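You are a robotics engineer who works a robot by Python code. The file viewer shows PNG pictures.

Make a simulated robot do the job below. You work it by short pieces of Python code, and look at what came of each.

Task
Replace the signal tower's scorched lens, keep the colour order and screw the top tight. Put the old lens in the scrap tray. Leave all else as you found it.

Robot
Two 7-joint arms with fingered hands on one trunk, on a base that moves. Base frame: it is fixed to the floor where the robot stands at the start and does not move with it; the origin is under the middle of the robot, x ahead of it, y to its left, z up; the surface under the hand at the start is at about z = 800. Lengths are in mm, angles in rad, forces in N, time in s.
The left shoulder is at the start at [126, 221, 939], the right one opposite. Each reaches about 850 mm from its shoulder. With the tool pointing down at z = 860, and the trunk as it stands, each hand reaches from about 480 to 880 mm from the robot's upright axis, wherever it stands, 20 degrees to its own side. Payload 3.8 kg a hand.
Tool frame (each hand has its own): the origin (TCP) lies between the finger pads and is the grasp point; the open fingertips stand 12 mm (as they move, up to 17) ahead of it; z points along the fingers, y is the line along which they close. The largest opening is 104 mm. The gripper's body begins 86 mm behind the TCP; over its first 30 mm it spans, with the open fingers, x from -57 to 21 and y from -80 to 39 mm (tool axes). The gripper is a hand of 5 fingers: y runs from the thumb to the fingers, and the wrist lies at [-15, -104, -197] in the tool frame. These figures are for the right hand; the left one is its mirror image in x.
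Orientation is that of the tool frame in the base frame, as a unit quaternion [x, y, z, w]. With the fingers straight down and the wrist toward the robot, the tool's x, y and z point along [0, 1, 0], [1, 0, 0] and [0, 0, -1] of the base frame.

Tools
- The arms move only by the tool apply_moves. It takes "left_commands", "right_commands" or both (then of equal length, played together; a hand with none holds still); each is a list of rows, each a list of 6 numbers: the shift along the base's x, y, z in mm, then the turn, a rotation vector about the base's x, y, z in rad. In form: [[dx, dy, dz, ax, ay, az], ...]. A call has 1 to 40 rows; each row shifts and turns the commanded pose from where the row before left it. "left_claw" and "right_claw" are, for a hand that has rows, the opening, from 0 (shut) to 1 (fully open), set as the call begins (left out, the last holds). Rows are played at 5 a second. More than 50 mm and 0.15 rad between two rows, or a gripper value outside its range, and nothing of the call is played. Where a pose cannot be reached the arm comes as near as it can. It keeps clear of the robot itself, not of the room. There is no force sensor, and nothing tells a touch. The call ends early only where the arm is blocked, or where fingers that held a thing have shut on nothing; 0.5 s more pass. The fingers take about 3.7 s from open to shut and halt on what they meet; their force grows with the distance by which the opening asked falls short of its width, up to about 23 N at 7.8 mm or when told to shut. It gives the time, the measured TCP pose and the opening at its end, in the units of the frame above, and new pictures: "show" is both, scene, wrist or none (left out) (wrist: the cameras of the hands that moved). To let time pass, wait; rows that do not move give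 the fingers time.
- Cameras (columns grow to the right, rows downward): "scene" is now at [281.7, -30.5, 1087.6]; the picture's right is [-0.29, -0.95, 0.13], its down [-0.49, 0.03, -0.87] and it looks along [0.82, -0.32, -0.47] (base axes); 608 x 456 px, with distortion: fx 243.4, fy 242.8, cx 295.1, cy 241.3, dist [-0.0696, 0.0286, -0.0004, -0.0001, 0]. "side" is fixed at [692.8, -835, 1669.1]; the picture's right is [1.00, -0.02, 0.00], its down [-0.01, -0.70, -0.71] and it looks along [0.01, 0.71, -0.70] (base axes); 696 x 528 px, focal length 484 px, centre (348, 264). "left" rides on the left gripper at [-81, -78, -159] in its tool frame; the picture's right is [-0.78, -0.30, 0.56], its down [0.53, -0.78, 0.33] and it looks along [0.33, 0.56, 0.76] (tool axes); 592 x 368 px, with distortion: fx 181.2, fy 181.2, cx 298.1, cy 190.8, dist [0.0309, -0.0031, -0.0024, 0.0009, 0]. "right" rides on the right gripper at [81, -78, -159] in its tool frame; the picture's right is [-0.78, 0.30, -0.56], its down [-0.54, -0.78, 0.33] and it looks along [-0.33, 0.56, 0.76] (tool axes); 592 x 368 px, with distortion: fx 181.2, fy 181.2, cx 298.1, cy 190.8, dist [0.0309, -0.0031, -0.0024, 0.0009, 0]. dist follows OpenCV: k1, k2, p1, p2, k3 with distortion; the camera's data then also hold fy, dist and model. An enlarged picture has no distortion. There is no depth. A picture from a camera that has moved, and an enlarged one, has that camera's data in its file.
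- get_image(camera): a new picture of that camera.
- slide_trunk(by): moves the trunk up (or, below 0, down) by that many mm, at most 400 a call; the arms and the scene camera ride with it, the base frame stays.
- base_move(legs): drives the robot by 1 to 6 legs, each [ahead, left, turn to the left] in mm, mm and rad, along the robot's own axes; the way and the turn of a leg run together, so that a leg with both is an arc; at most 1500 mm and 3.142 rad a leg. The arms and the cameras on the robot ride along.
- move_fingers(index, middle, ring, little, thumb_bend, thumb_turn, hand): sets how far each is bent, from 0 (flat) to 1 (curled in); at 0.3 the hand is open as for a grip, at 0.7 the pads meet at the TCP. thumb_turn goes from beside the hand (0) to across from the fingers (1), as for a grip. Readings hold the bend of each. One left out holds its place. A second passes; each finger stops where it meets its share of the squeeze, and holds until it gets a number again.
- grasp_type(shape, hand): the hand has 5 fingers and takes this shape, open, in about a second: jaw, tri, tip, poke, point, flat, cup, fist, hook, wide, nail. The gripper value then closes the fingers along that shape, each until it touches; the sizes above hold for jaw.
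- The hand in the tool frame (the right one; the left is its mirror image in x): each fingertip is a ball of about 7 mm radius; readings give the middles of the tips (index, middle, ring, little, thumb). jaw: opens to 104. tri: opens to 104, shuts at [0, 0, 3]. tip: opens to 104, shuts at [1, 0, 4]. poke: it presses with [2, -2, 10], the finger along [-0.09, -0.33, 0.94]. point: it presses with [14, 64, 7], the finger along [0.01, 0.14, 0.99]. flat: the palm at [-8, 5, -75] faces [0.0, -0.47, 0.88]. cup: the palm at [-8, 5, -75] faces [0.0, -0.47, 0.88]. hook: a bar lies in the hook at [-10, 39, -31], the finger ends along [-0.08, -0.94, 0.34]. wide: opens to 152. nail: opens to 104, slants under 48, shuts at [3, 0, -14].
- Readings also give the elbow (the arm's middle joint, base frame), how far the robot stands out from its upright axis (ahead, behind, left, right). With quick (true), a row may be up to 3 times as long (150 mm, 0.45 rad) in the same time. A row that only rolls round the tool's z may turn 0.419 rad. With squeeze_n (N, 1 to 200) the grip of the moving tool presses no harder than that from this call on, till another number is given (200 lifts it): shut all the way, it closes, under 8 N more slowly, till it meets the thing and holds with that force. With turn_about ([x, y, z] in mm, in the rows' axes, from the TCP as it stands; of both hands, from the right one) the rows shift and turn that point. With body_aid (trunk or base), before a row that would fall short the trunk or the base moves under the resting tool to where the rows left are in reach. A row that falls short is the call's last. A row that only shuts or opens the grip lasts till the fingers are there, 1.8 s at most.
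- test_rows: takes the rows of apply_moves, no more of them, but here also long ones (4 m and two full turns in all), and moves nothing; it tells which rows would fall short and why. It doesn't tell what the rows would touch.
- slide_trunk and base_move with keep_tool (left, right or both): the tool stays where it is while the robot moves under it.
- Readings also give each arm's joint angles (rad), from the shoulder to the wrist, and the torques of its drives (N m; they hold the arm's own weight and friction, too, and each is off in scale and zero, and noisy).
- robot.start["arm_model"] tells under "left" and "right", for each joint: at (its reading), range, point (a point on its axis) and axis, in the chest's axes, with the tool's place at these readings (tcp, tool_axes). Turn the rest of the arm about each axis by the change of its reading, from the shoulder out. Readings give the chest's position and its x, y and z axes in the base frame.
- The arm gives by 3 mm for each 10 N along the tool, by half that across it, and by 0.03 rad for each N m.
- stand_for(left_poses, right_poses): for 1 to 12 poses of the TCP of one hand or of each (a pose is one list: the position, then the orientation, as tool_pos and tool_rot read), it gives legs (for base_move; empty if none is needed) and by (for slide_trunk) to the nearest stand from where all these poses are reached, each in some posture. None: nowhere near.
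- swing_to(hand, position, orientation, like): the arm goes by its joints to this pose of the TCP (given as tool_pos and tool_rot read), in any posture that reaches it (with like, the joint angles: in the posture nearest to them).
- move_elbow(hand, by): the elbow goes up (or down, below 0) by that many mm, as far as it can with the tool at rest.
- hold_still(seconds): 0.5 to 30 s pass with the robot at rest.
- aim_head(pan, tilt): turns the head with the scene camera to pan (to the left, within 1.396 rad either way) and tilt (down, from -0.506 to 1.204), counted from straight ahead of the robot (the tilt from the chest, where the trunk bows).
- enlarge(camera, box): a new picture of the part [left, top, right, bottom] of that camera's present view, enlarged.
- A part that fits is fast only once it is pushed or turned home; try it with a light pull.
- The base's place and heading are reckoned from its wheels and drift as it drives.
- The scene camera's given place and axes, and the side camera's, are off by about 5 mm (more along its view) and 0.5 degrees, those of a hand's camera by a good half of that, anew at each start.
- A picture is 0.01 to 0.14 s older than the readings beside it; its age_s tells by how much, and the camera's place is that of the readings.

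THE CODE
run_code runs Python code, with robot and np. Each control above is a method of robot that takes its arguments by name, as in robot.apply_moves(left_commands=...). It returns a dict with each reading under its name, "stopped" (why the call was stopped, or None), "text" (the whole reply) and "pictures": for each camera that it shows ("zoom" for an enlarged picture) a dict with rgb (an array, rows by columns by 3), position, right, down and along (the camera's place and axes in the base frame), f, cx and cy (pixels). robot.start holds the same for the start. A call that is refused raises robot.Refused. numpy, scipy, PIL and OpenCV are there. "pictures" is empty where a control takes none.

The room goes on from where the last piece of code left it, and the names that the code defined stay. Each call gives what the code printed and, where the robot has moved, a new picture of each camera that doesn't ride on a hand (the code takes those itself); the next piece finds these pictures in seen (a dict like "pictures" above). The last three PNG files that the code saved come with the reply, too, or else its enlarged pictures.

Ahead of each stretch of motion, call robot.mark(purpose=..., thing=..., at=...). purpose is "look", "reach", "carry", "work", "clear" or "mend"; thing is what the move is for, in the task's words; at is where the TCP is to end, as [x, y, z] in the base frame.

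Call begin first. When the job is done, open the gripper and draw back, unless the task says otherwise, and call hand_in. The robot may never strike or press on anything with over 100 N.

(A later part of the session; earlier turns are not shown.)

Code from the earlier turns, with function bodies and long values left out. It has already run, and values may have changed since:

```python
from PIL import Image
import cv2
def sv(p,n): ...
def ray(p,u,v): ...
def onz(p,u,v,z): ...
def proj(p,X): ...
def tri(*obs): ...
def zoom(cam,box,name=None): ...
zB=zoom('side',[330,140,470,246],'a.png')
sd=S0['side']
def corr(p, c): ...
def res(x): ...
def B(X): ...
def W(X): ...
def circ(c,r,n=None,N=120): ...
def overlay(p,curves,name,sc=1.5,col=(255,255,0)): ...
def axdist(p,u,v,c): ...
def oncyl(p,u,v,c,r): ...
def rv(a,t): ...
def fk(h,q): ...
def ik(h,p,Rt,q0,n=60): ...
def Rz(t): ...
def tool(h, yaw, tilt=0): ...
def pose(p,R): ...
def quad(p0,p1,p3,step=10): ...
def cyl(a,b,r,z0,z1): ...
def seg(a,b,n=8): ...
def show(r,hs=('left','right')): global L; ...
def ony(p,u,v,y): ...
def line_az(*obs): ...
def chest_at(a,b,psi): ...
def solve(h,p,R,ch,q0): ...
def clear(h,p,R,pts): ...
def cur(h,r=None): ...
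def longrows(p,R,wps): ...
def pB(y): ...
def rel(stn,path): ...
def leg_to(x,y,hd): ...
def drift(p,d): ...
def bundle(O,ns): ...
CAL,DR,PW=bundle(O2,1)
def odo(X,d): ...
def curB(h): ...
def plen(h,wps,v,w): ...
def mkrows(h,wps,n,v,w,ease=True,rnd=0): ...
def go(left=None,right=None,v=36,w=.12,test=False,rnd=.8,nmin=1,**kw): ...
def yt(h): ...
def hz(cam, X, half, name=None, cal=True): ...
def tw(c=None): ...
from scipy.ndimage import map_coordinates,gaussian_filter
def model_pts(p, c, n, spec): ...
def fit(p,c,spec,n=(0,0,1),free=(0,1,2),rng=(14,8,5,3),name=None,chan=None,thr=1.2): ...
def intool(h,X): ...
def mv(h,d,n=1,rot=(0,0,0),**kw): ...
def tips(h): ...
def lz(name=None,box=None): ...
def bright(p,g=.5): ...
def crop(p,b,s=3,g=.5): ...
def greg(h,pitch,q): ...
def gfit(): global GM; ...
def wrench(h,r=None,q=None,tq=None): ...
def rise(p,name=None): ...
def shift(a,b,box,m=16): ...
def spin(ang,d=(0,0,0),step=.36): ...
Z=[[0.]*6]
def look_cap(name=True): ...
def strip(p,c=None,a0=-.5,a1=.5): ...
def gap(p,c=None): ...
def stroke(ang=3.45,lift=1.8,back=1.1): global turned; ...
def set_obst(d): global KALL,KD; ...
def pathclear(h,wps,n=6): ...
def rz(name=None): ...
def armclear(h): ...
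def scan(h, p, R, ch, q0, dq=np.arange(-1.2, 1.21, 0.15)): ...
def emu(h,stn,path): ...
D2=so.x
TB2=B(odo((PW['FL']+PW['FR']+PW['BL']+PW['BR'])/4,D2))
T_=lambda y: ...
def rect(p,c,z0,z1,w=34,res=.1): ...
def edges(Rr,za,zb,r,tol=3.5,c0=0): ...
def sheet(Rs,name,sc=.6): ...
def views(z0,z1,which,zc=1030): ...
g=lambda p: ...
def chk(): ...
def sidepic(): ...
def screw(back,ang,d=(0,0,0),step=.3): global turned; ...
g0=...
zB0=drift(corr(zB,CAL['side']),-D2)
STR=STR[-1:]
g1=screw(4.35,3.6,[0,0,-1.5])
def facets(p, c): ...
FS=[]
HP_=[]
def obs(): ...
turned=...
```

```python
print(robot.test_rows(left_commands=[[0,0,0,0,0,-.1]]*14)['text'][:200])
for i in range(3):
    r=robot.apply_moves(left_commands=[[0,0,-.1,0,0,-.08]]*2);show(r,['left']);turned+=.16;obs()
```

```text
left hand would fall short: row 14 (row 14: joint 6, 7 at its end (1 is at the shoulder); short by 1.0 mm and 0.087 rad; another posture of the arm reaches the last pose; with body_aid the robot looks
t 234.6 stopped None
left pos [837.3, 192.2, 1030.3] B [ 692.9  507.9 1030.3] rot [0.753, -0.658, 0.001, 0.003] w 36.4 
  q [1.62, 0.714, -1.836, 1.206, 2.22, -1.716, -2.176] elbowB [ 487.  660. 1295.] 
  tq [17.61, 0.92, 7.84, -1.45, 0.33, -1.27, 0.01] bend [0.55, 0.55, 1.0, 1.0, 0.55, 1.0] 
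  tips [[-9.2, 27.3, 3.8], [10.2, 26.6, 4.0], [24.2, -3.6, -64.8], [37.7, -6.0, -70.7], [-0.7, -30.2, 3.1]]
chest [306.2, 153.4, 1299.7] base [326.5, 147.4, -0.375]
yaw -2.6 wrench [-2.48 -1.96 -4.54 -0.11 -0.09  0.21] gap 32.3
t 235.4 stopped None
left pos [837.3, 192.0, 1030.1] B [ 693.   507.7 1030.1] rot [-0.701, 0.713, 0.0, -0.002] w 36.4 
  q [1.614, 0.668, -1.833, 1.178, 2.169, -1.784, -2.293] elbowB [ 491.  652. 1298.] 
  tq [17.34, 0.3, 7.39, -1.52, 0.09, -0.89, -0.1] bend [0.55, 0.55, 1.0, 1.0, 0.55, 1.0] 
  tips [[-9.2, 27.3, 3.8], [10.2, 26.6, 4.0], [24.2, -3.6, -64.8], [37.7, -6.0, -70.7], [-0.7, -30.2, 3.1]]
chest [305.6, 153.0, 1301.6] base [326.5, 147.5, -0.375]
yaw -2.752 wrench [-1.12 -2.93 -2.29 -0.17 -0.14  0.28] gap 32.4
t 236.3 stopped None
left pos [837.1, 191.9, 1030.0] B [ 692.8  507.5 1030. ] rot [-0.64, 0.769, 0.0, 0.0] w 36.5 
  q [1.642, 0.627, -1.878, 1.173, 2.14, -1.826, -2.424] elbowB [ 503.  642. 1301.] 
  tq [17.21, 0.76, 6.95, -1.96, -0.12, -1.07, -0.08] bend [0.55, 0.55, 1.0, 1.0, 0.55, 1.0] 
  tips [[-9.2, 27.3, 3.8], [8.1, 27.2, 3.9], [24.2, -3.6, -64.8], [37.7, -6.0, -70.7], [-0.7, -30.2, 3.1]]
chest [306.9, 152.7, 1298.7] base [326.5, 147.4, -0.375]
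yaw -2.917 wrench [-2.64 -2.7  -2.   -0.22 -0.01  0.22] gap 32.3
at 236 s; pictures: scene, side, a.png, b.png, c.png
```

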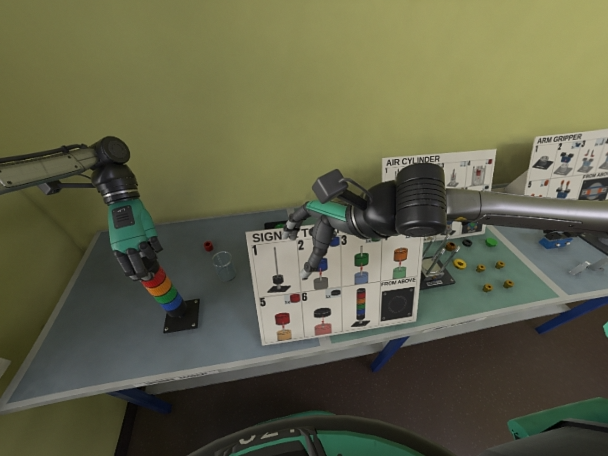

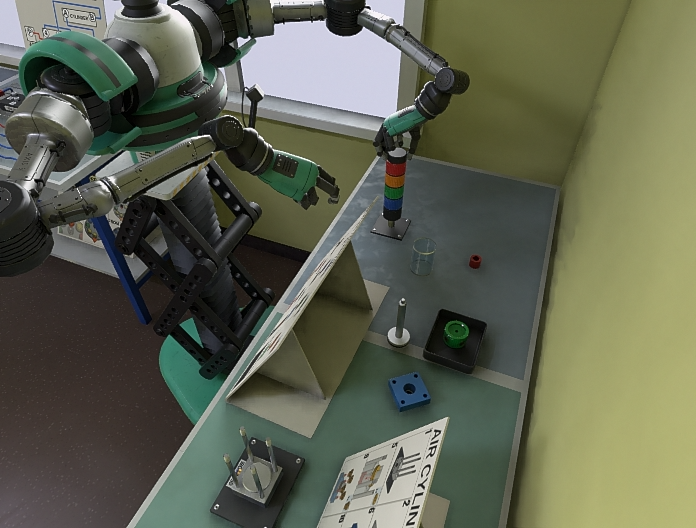

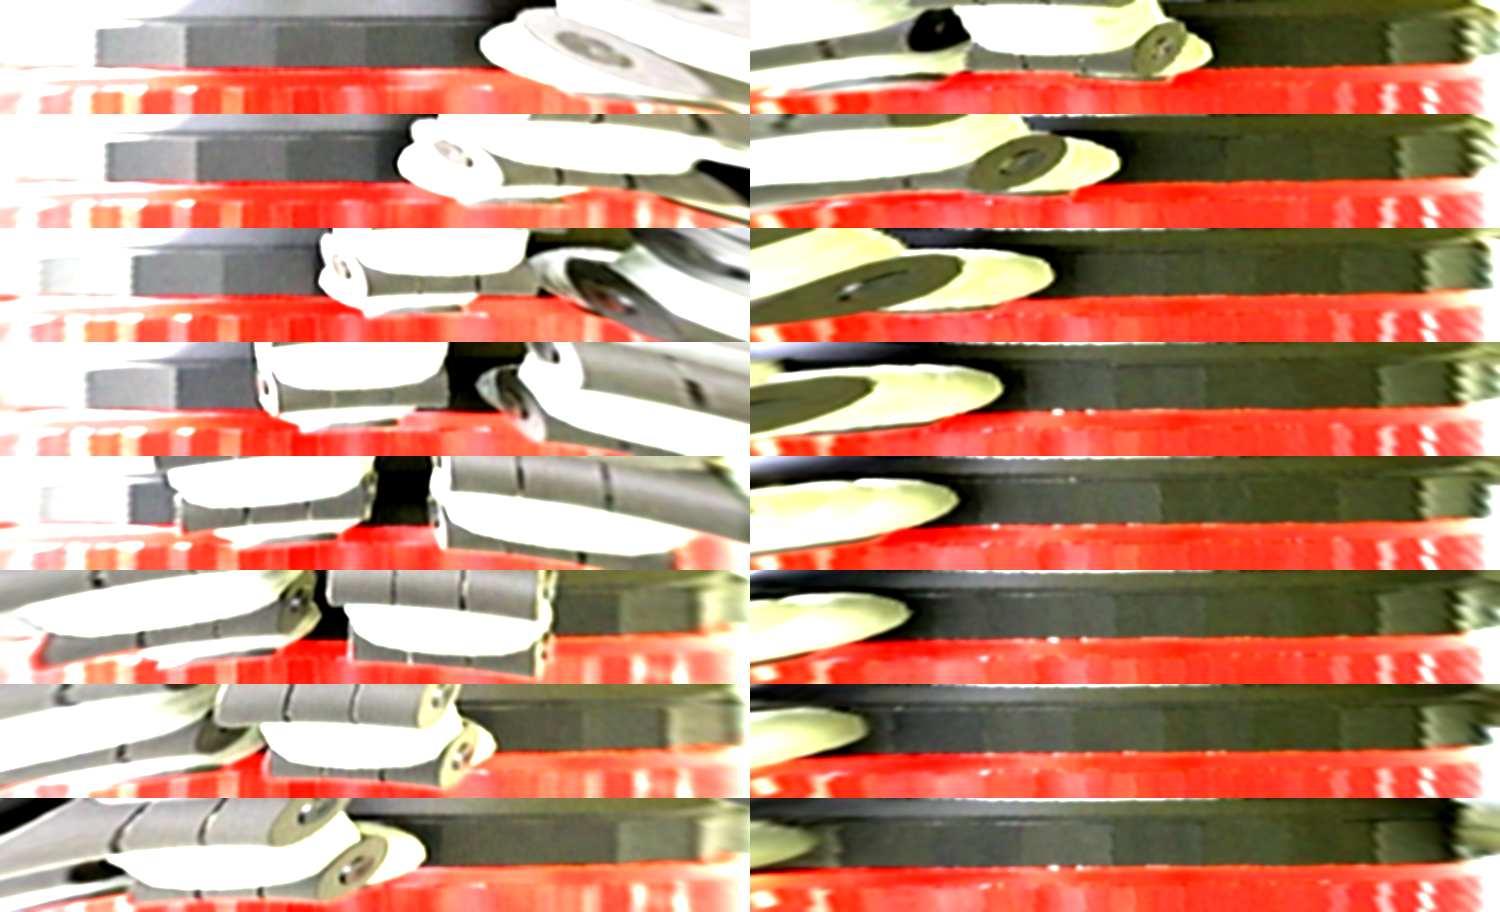

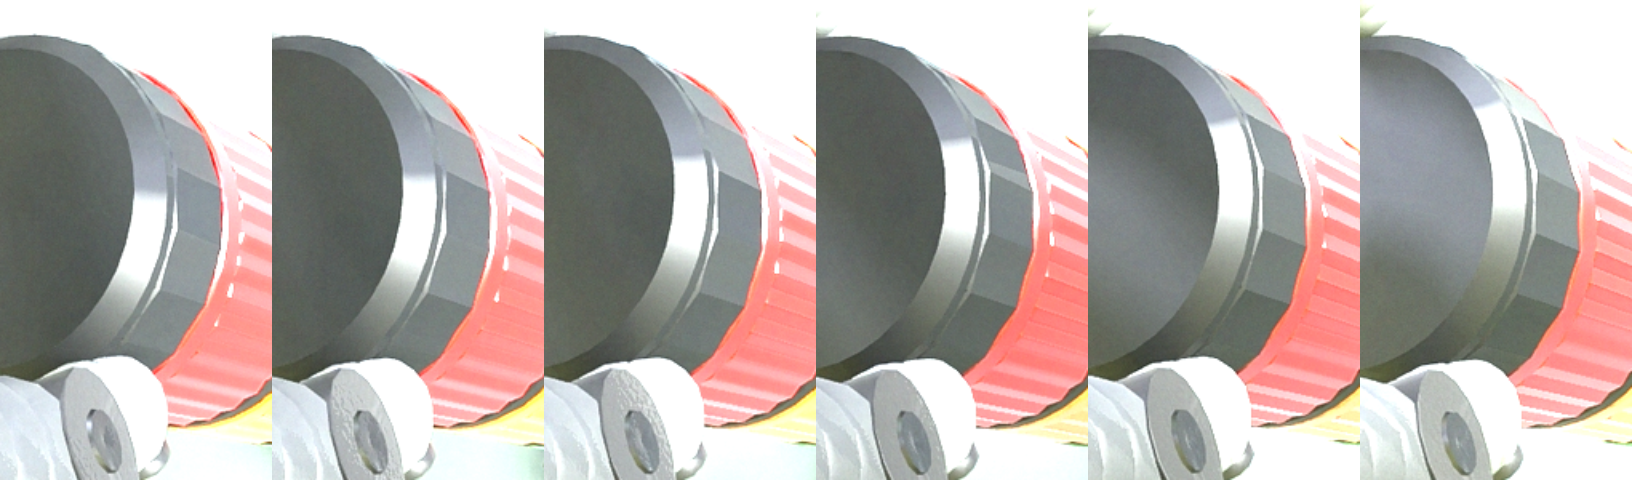

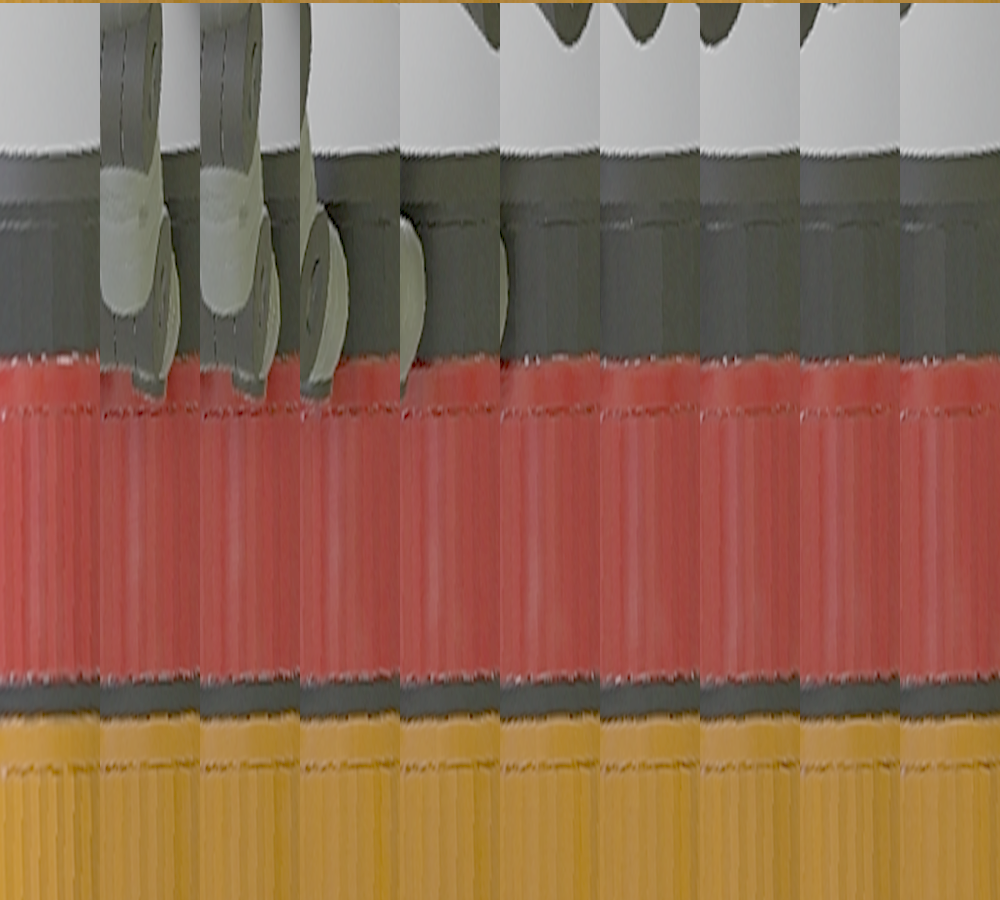

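```python
FS=FS[-2:];STR=STR[:1]+STR[-1:]
for n_ in (3,2):
    r=robot.apply_moves(left_commands=[[0,0,-.05,0,0,-.13]]*n_);show(r,['left']);turned+=.13*n_;obs()
print(turned/6.283)
```

```text
t 237.3 stopped None
left pos [837.1, 192.6, 1031.7] B [ 692.5  508.1 1031.7] rot [-0.48, 0.877, 0.0, -0.002] w 36.4 
  q [1.646, 0.569, -1.88, 1.204, 1.983, -1.92, -2.71] elbowB [ 510.  627. 1303.] 
  tq [19.13, 0.76, 6.62, -1.53, -0.57, -1.36, -0.1] bend [0.55, 0.55, 1.0, 1.0, 0.55, 1.0] 
  tips [[-9.2, 27.3, 3.8], [8.1, 27.2, 3.9], [24.2, -3.6, -64.8], [37.7, -6.0, -70.7], [-0.7, -30.2, 3.1]]
chest [306.8, 153.2, 1298.7] base [326.5, 147.5, -0.375]
yaw 2.979 wrench [-3.39 -0.84 -4.12  0.09 -0.11  0.41] gap 32.3
t 238.0 stopped None
left pos [835.3, 191.5, 1031.3] B [ 691.3  506.4 1031.3] rot [-0.365, 0.931, 0.0, -0.004] w 36.5 
  q [1.67, 0.552, -1.911, 1.269, 1.887, -1.936, -2.901] elbowB [ 513.  623. 1312.] 
  tq [18.23, 0.21, 6.69, -1.32, -0.71, -1.23, -0.13] bend [0.55, 0.55, 1.0, 1.0, 0.55, 0.99] 
  tips [[-9.2, 27.3, 3.8], [9.1, 25.6, 3.7], [24.2, -3.6, -64.8], [37.7, -6.0, -70.7], [-2.0, -29.1, 3.1]]
chest [304.8, 153.6, 1300.1] base [326.5, 147.5, -0.375]
yaw 2.725 wrench [-2.54 -0.29 -2.9   0.04 -0.22  0.49] gap 32.4
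4.228871558172848
at 238 s; pictures: scene, side, a.png, b.png, c.png
```

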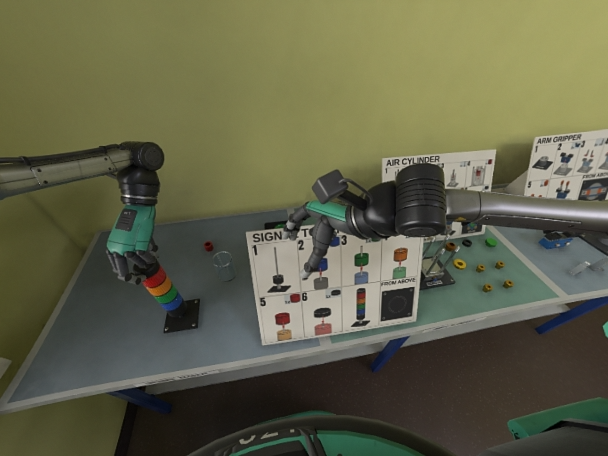

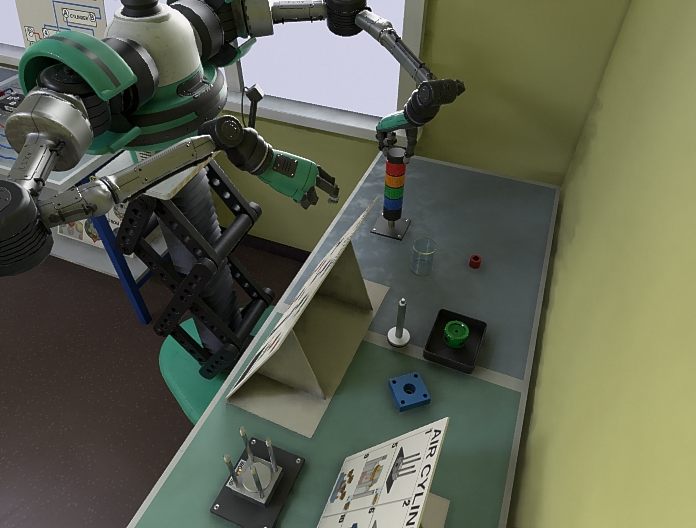

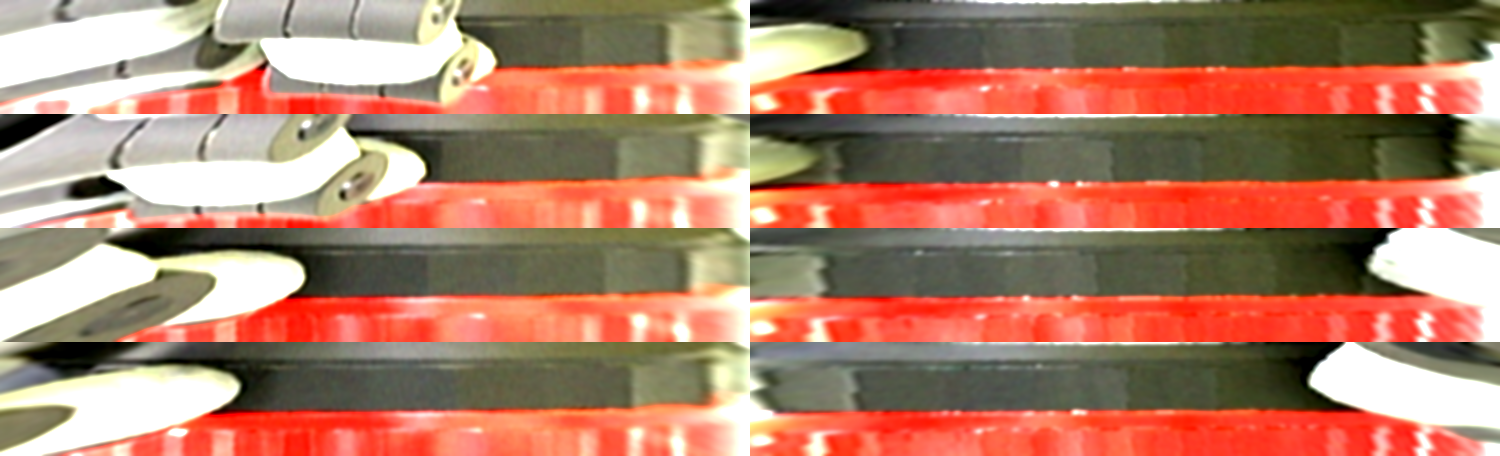

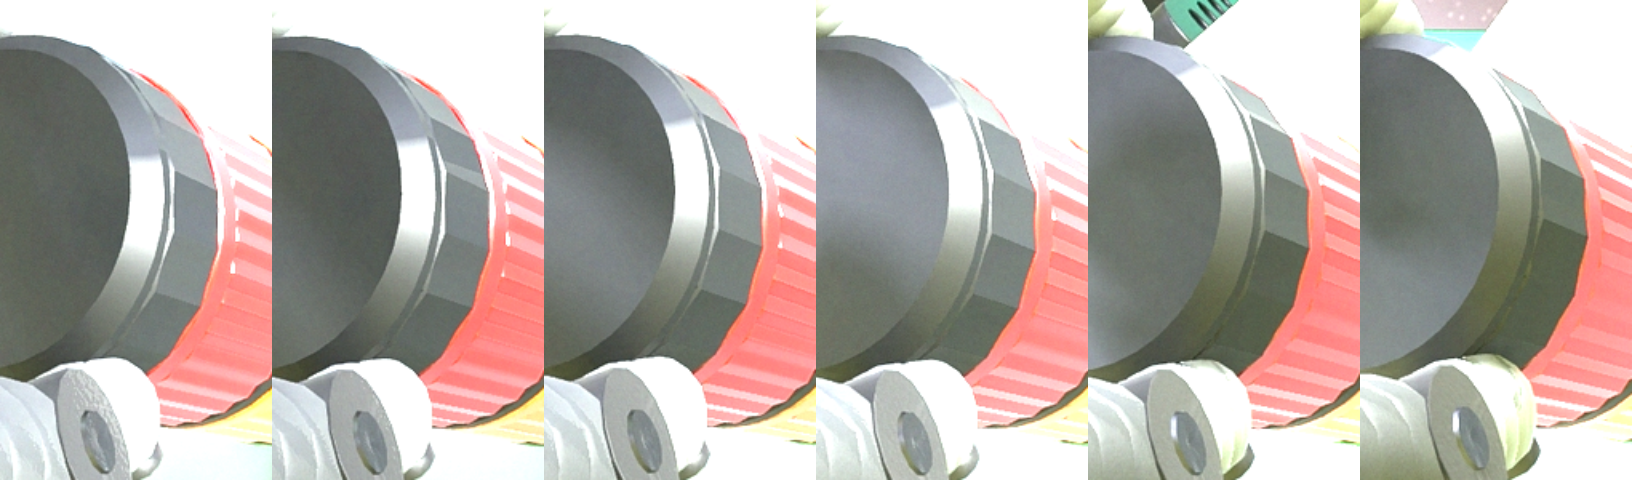

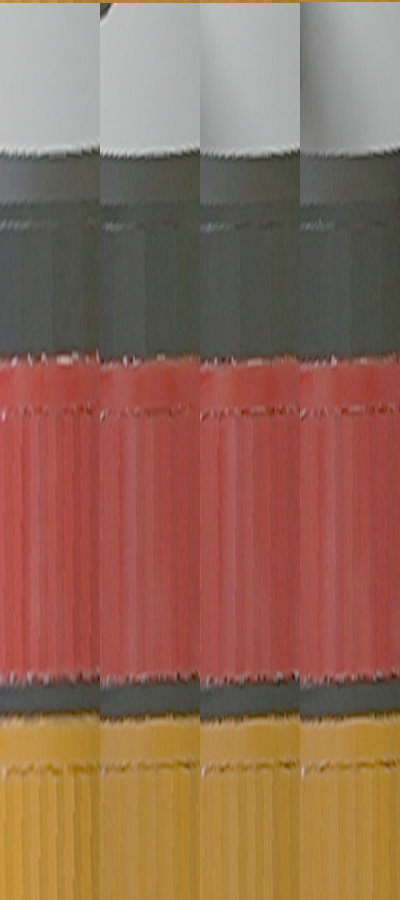

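```python
r=robot.apply_moves(left_commands=Z+spin(1.9,[0,0,-.8],.38),left_claw=.62);show(r,['left']);FS=FS[-1:];HP_=[];obs()
r=robot.apply_moves(left_commands=Z+[[0,0,0,0,0,-.11]]*2,left_claw=0);show(r,['left']);obs()
r=robot.apply_moves(left_commands=[[0,0,0,0,0,-.1]]*2);show(r,['left']);obs()
```

```text
t 241.2 stopped None
left pos [836.5, 193.2, 1031.7] B [ 691.8  508.5 1031.7] rot [0.968, -0.25, 0.0, 0.0] w 66.6 
  q [1.651, 1.038, -1.848, 1.543, 2.264, -1.171, -1.414] elbowB [ 419.  729. 1302.] 
  tq [13.64, 0.14, 8.01, -0.11, 0.71, 0.13, -0.05] bend [0.45, 0.45, 0.95, 0.96, 0.44, 0.99] 
  tips [[-9.1, 39.7, 4.1], [9.3, 40.4, 4.2], [24.6, -6.6, -54.6], [35.8, -8.4, -61.4], [-0.8, -40.3, 3.5]]
chest [307.2, 154.6, 1298.9] base [326.5, 147.4, -0.375]
yaw -1.669 wrench [-1.03 -0.42 -0.12 -0.07  0.25 -0.07] gap 31.2
t 243.5 stopped None
left pos [838.7, 191.9, 1031.2] B [ 694.3  508.1 1031.2] rot [0.937, -0.35, 0.004, 0.002] w 38.3 
  q [1.621, 0.963, -1.813, 1.447, 2.279, -1.311, -1.597] elbowB [ 436.  716. 1296.] 
  tq [12.55, 0.48, 6.35, 0.4, 0.46, -1.49, -0.08] bend [0.54, 0.56, 1.0, 1.0, 0.55, 0.97] 
  tips [[-9.0, 28.0, 4.1], [9.7, 26.1, 4.6], [24.8, -7.0, -63.9], [35.8, -7.1, -68.5], [-7.2, -29.1, 3.2]]
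chest [307.2, 153.1, 1299.3] base [326.6, 147.4, -0.375]
yaw -1.879 wrench [-5.04 -1.05  0.44  0.01 -0.12  0.41] gap 31.3
t 244.3 stopped None
left pos [839.2, 190.4, 1031.3] B [ 695.3  507.  1031.3] rot [0.899, -0.438, 0.002, 0.001] w 37.8 
  q [1.627, 0.888, -1.827, 1.363, 2.295, -1.433, -1.765] elbowB [ 454.  700. 1296.] 
  tq [13.34, -0.26, 6.6, 0.13, 0.47, -1.34, -0.33] bend [0.54, 0.55, 1.0, 1.0, 0.55, 0.98] 
  tips [[-8.1, 27.7, 3.4], [9.7, 26.1, 4.6], [25.4, -5.1, -65.7], [37.4, -6.6, -70.2], [-4.6, -28.9, 2.8]]
chest [308.1, 153.7, 1299.0] base [326.5, 147.5, -0.375]
yaw -2.071 wrench [-2.86 -0.52  0.83 -0.15 -0.19  0.68] gap 32.4
at 244 s; pictures: scene, side, a.png, b.png, c.png
```

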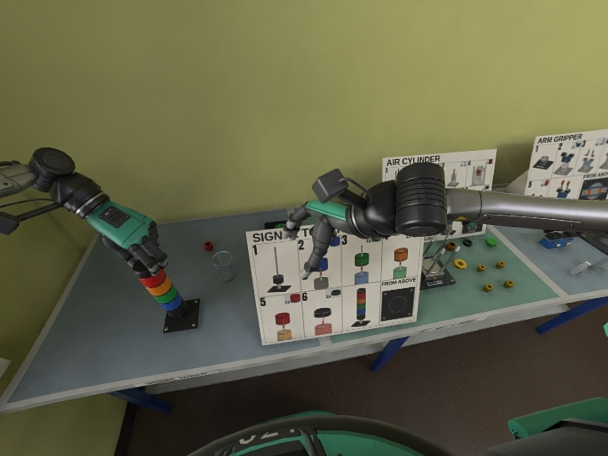

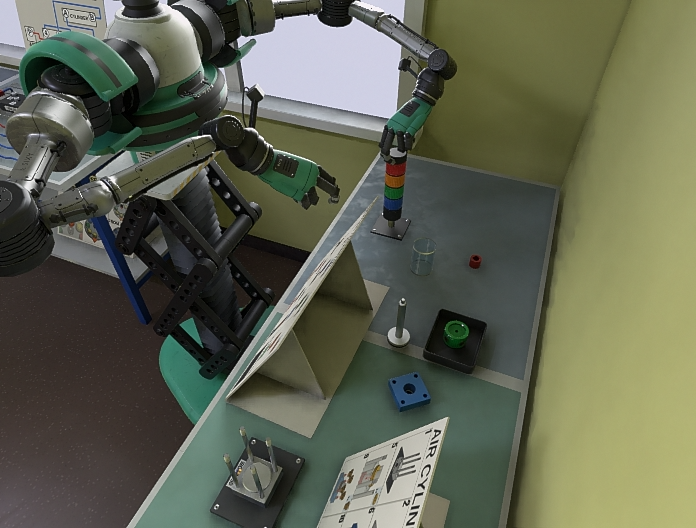

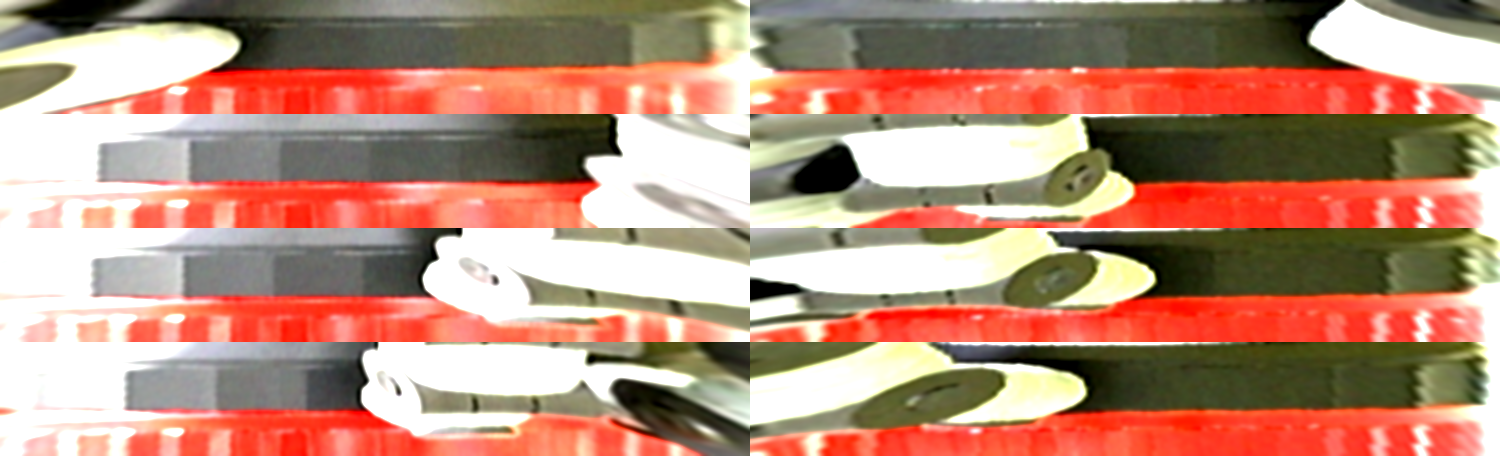

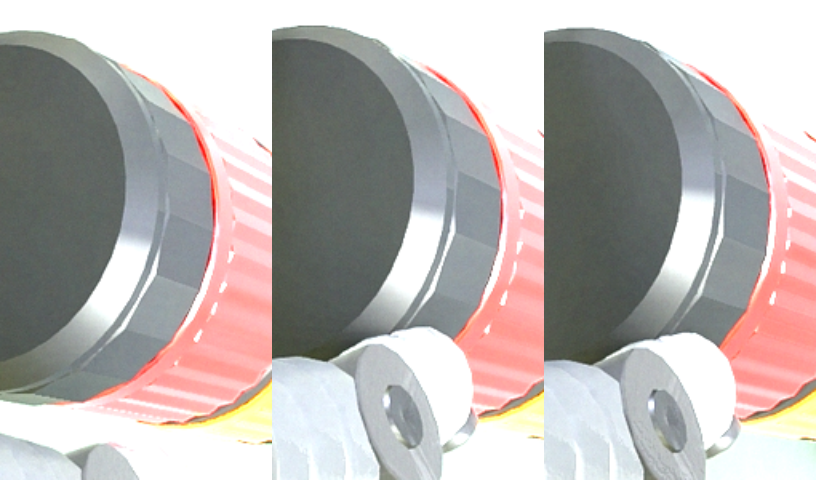

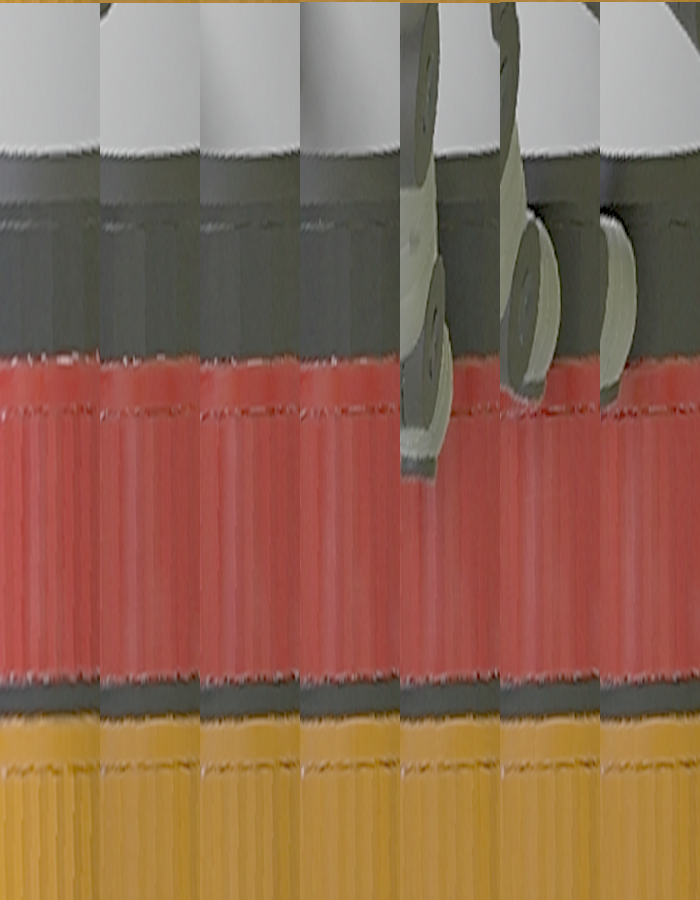

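```python
FS=FS[-1:];HP_=HP_[-1:];STR=STR[:1]
for i in range(2):
    r=robot.apply_moves(left_commands=[[0,0,0,0,0,-.1]]*2);show(r,['left']);obs()
```

```text
t 245.1 stopped None
left pos [838.8, 191.6, 1030.6] B [ 694.5  507.9 1030.6] rot [0.851, -0.526, 0.002, 0.001] w 37.8 
  q [1.613, 0.819, -1.812, 1.292, 2.265, -1.553, -1.916] elbowB [ 467.  683. 1296.] 
  tq [15.09, 0.46, 6.29, -0.73, -0.13, -1.22, -0.47] bend [0.54, 0.55, 1.0, 1.0, 0.55, 0.99] 
  tips [[-8.1, 28.0, 3.6], [10.9, 26.6, 4.1], [25.4, -5.1, -65.7], [37.4, -6.6, -70.2], [-4.2, -28.1, 2.8]]
chest [306.8, 153.6, 1299.2] base [326.4, 147.4, -0.375]
yaw -2.271 wrench [-2.46 -2.74  0.41 -0.08 -0.16  0.79] gap 32.4
t 246.0 stopped None
left pos [838.4, 194.0, 1030.9] B [ 693.2  509.9 1030.9] rot [0.796, -0.605, 0.001, 0.002] w 36.9 
  q [1.62, 0.757, -1.833, 1.236, 2.248, -1.653, -2.075] elbowB [ 479.  670. 1295.] 
  tq [17.4, -1.14, 7.44, -0.16, 0.17, -0.61, -0.64] bend [0.55, 0.54, 1.0, 1.0, 0.55, 0.99] 
  tips [[-9.2, 27.4, 4.2], [10.9, 27.1, 4.2], [25.4, -5.1, -65.7], [37.4, -6.6, -70.2], [-4.2, -28.1, 2.8]]
chest [305.2, 154.7, 1299.9] base [326.5, 147.5, -0.375]
yaw -2.464 wrench [ 1.13 -1.6  -1.44  0.23 -0.18  0.9 ] gap 32.5
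at 246 s; pictures: scene, side, a.png, b.png, c.png
```

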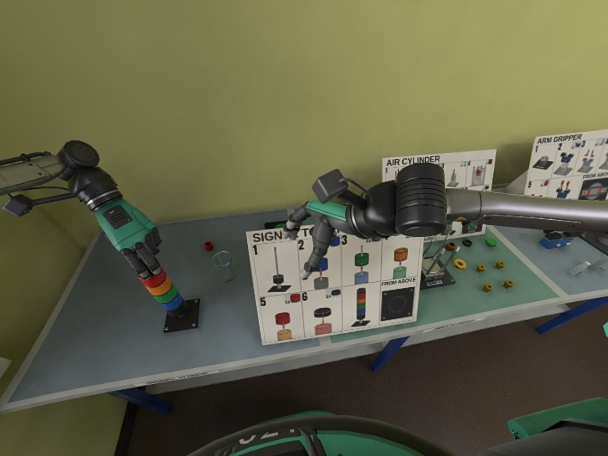

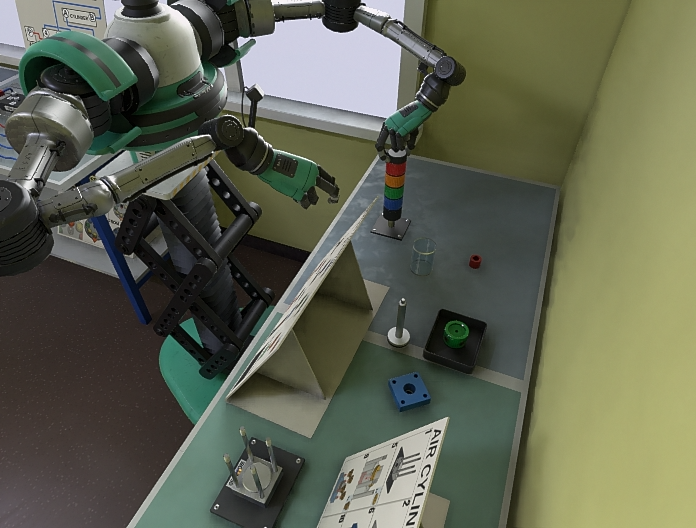

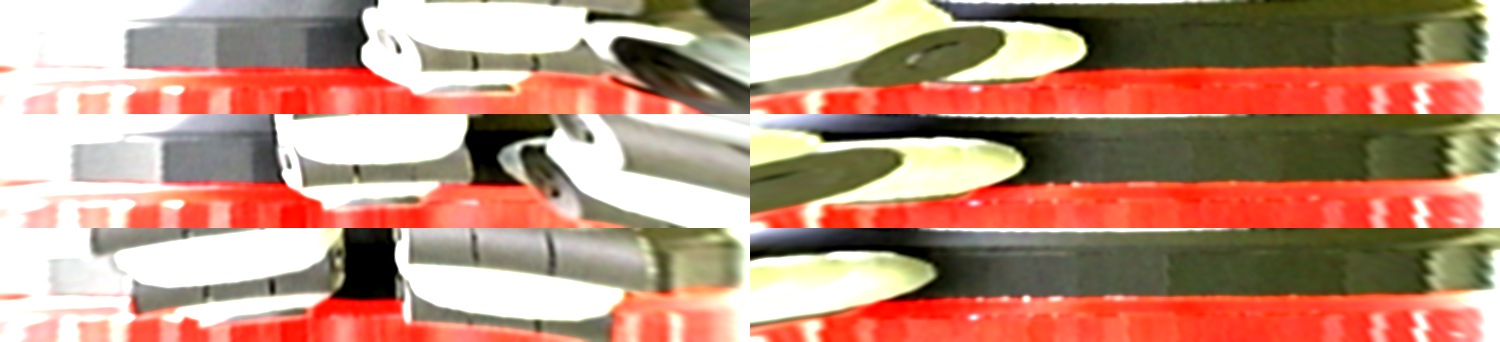

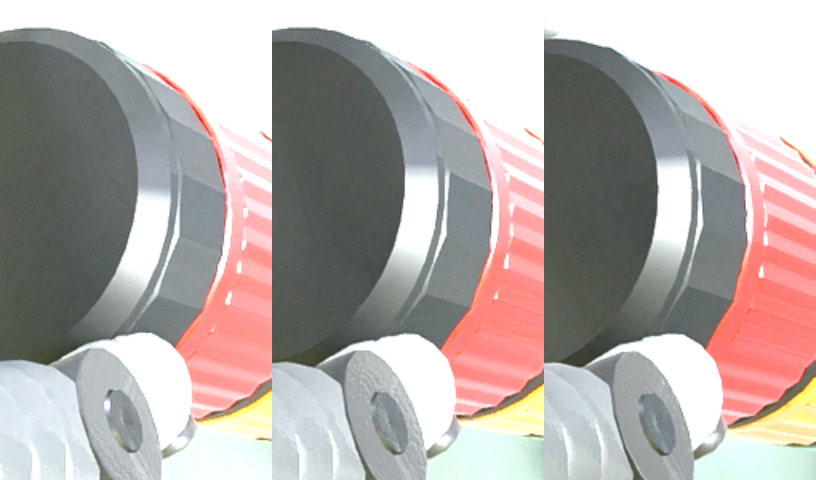

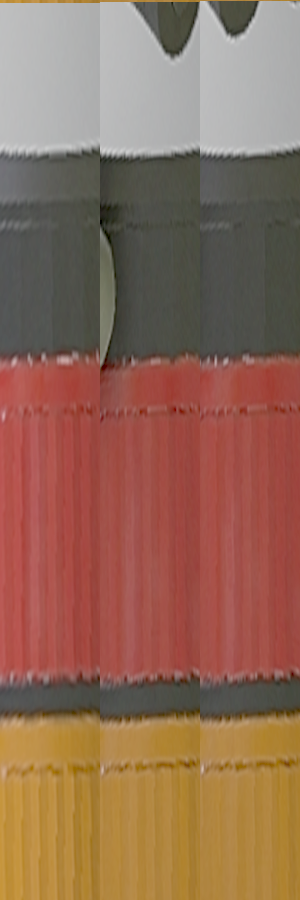

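```python
r=robot.apply_moves(left_commands=[[0,0,0,0,0,-.08]]*2);show(r,['left']);obs()
```

```text
t 246.8 stopped None
left pos [838.4, 194.4, 1030.9] B [ 693.   510.3 1030.9] rot [0.745, -0.667, -0.002, 0.002] w 37.0 
  q [1.613, 0.707, -1.827, 1.197, 2.204, -1.735, -2.194] elbowB [ 489.  662. 1296.] 
  tq [17.06, -1.73, 8.22, -0.3, 0.51, -0.41, -0.82] bend [0.55, 0.55, 1.0, 1.0, 0.55, 0.99] 
  tips [[-9.2, 27.4, 4.2], [10.9, 27.1, 4.2], [25.4, -5.1, -65.7], [37.4, -6.6, -70.2], [-4.2, -28.1, 2.8]]
chest [305.5, 155.0, 1299.9] base [326.5, 147.5, -0.375]
yaw -2.624 wrench [ 2.71 -2.66 -1.12 -0.15 -0.07  0.95] gap 32.4
at 247 s; pictures: scene, side, a.png, b.png, c.png
```

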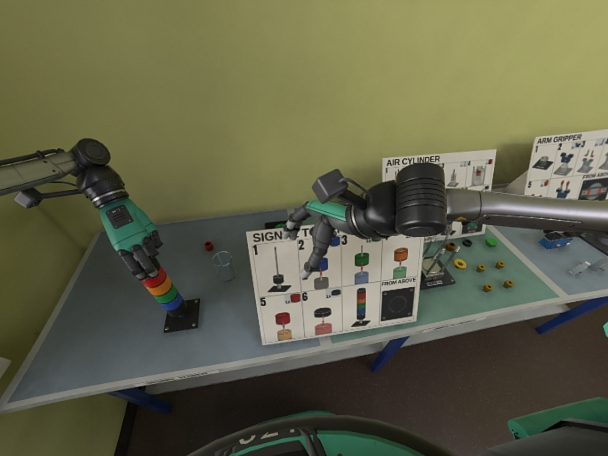

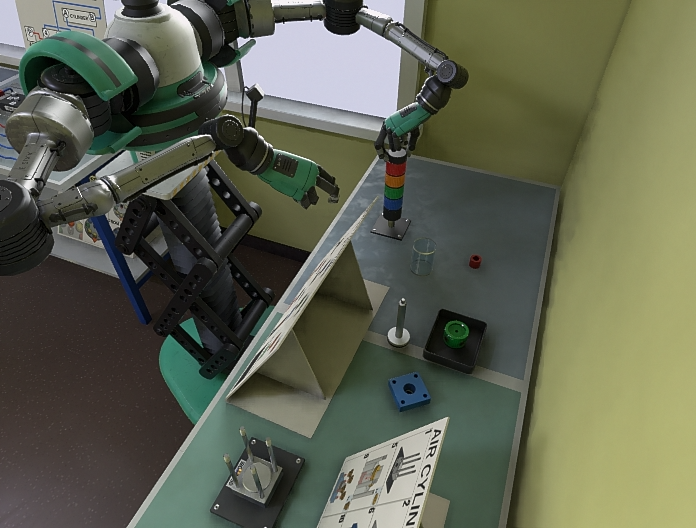

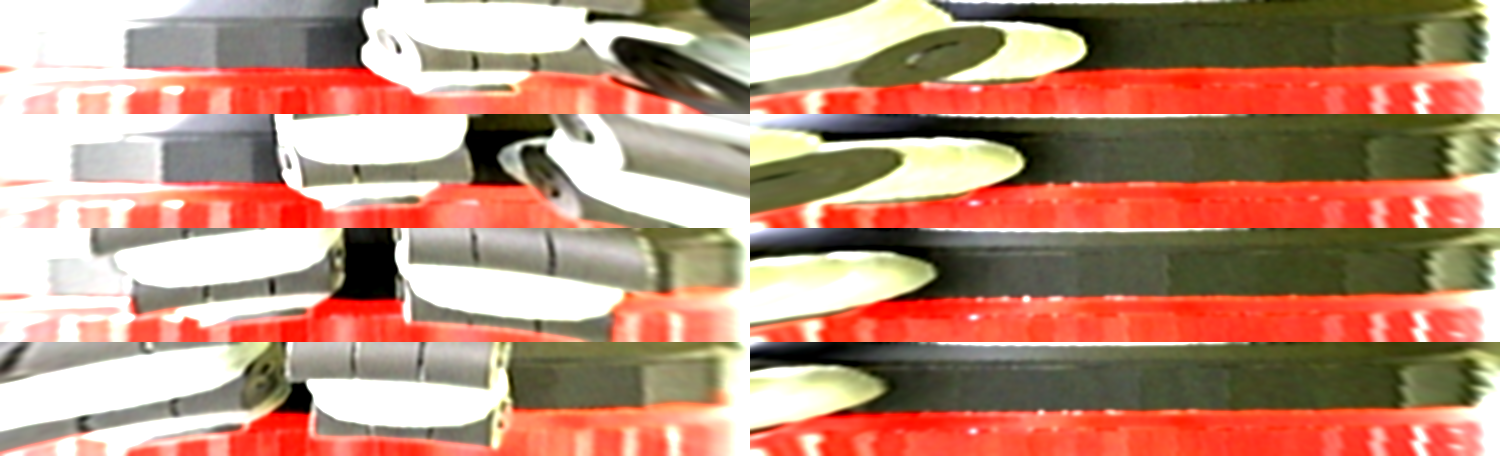

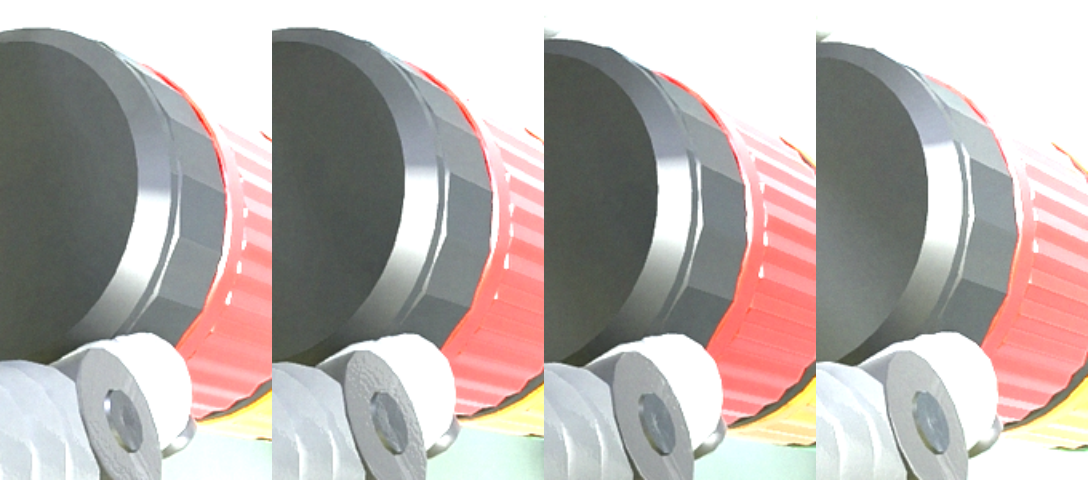

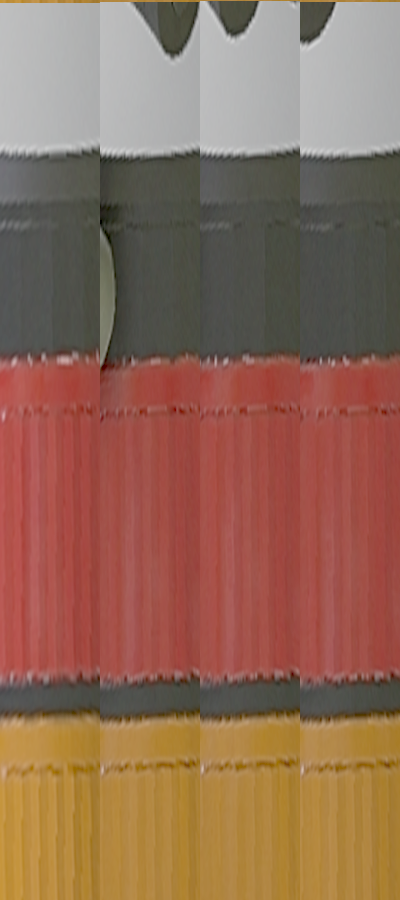

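```python
PE=np.array([610,600,1150.])
robot.mark(purpose='clear',thing="tower's top",at=list(W(PE)))
r=mv('left',[0,0,0],1,left_claw=1)
p,R=curB('left')
r=go(left=[(p+[0,0,60],R),(PE,tool('left',-1.6))])
FS=FS[-1:];FS.append(np.hstack([facets(hz('scene',TB2+[0,0,1025],51),TB2),facets(sidepic(),TB2)]))
print('gap',gap(sidepic(),TB2),gap(hz('scene',TB2+[0,0,1025],51),TB2))
e1=zoom('side',[330,140,470,246]);Image.fromarray(np.hstack([zB['rgb'][:,170:470],e1['rgb'][:,170:470]])).resize((1200,1056)).save('a.png')
e2=robot.get_image(camera='side')['pictures']['side'];Image.fromarray(np.hstack([sd['rgb'],e2['rgb']])).save('b.png');Image.fromarray(np.vstack(FS)).save('c.png')
```

```text
t 248.9 stopped None
left pos [836.4, 192.5, 1031.8] B [ 691.9  507.8 1031.8] rot [0.737, -0.676, 0.0, 0.002] w 102.6 
  q [1.614, 0.698, -1.827, 1.194, 2.199, -1.744, -2.213] elbowB [ 488.  656. 1297.] 
  tq [15.95, 0.32, 6.84, -0.59, 0.59, -0.44, 0.0] bend [0.33, 0.3, 0.95, 0.96, 0.33, 0.97] 
  tips [[-8.0, 54.3, 3.7], [8.7, 59.0, 4.6], [24.5, -6.5, -55.1], [36.8, -7.9, -61.8], [-0.3, -59.3, 2.6]]
chest [305.7, 154.6, 1299.9] base [326.5, 147.5, -0.375]
t 252.0 stopped None
left pos [799.9, 310.7, 1149.1] B [ 611.7  601.9 1149.1] rot [0.976, -0.217, 0.003, -0.002] w 102.6 
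  q [1.854, 1.445, -1.721, 1.777, 2.243, -1.489, -1.297] elbowB [ 308.  770. 1313.] 
  tq [9.55, -2.44, 8.12, -0.54, 0.79, 0.18, -0.04] bend [0.33, 0.3, 0.95, 0.96, 0.33, 0.97] 
  tips [[-8.0, 54.3, 3.7], [8.7, 59.0, 4.6], [24.5, -6.5, -55.1], [36.8, -7.9, -61.8], [-0.3, -59.3, 2.6]]
chest [306.9, 153.8, 1300.6] base [326.5, 147.5, -0.375]
gap 32.4 32.8
at 252 s; pictures: scene, side, a.png, b.png, c.png
```

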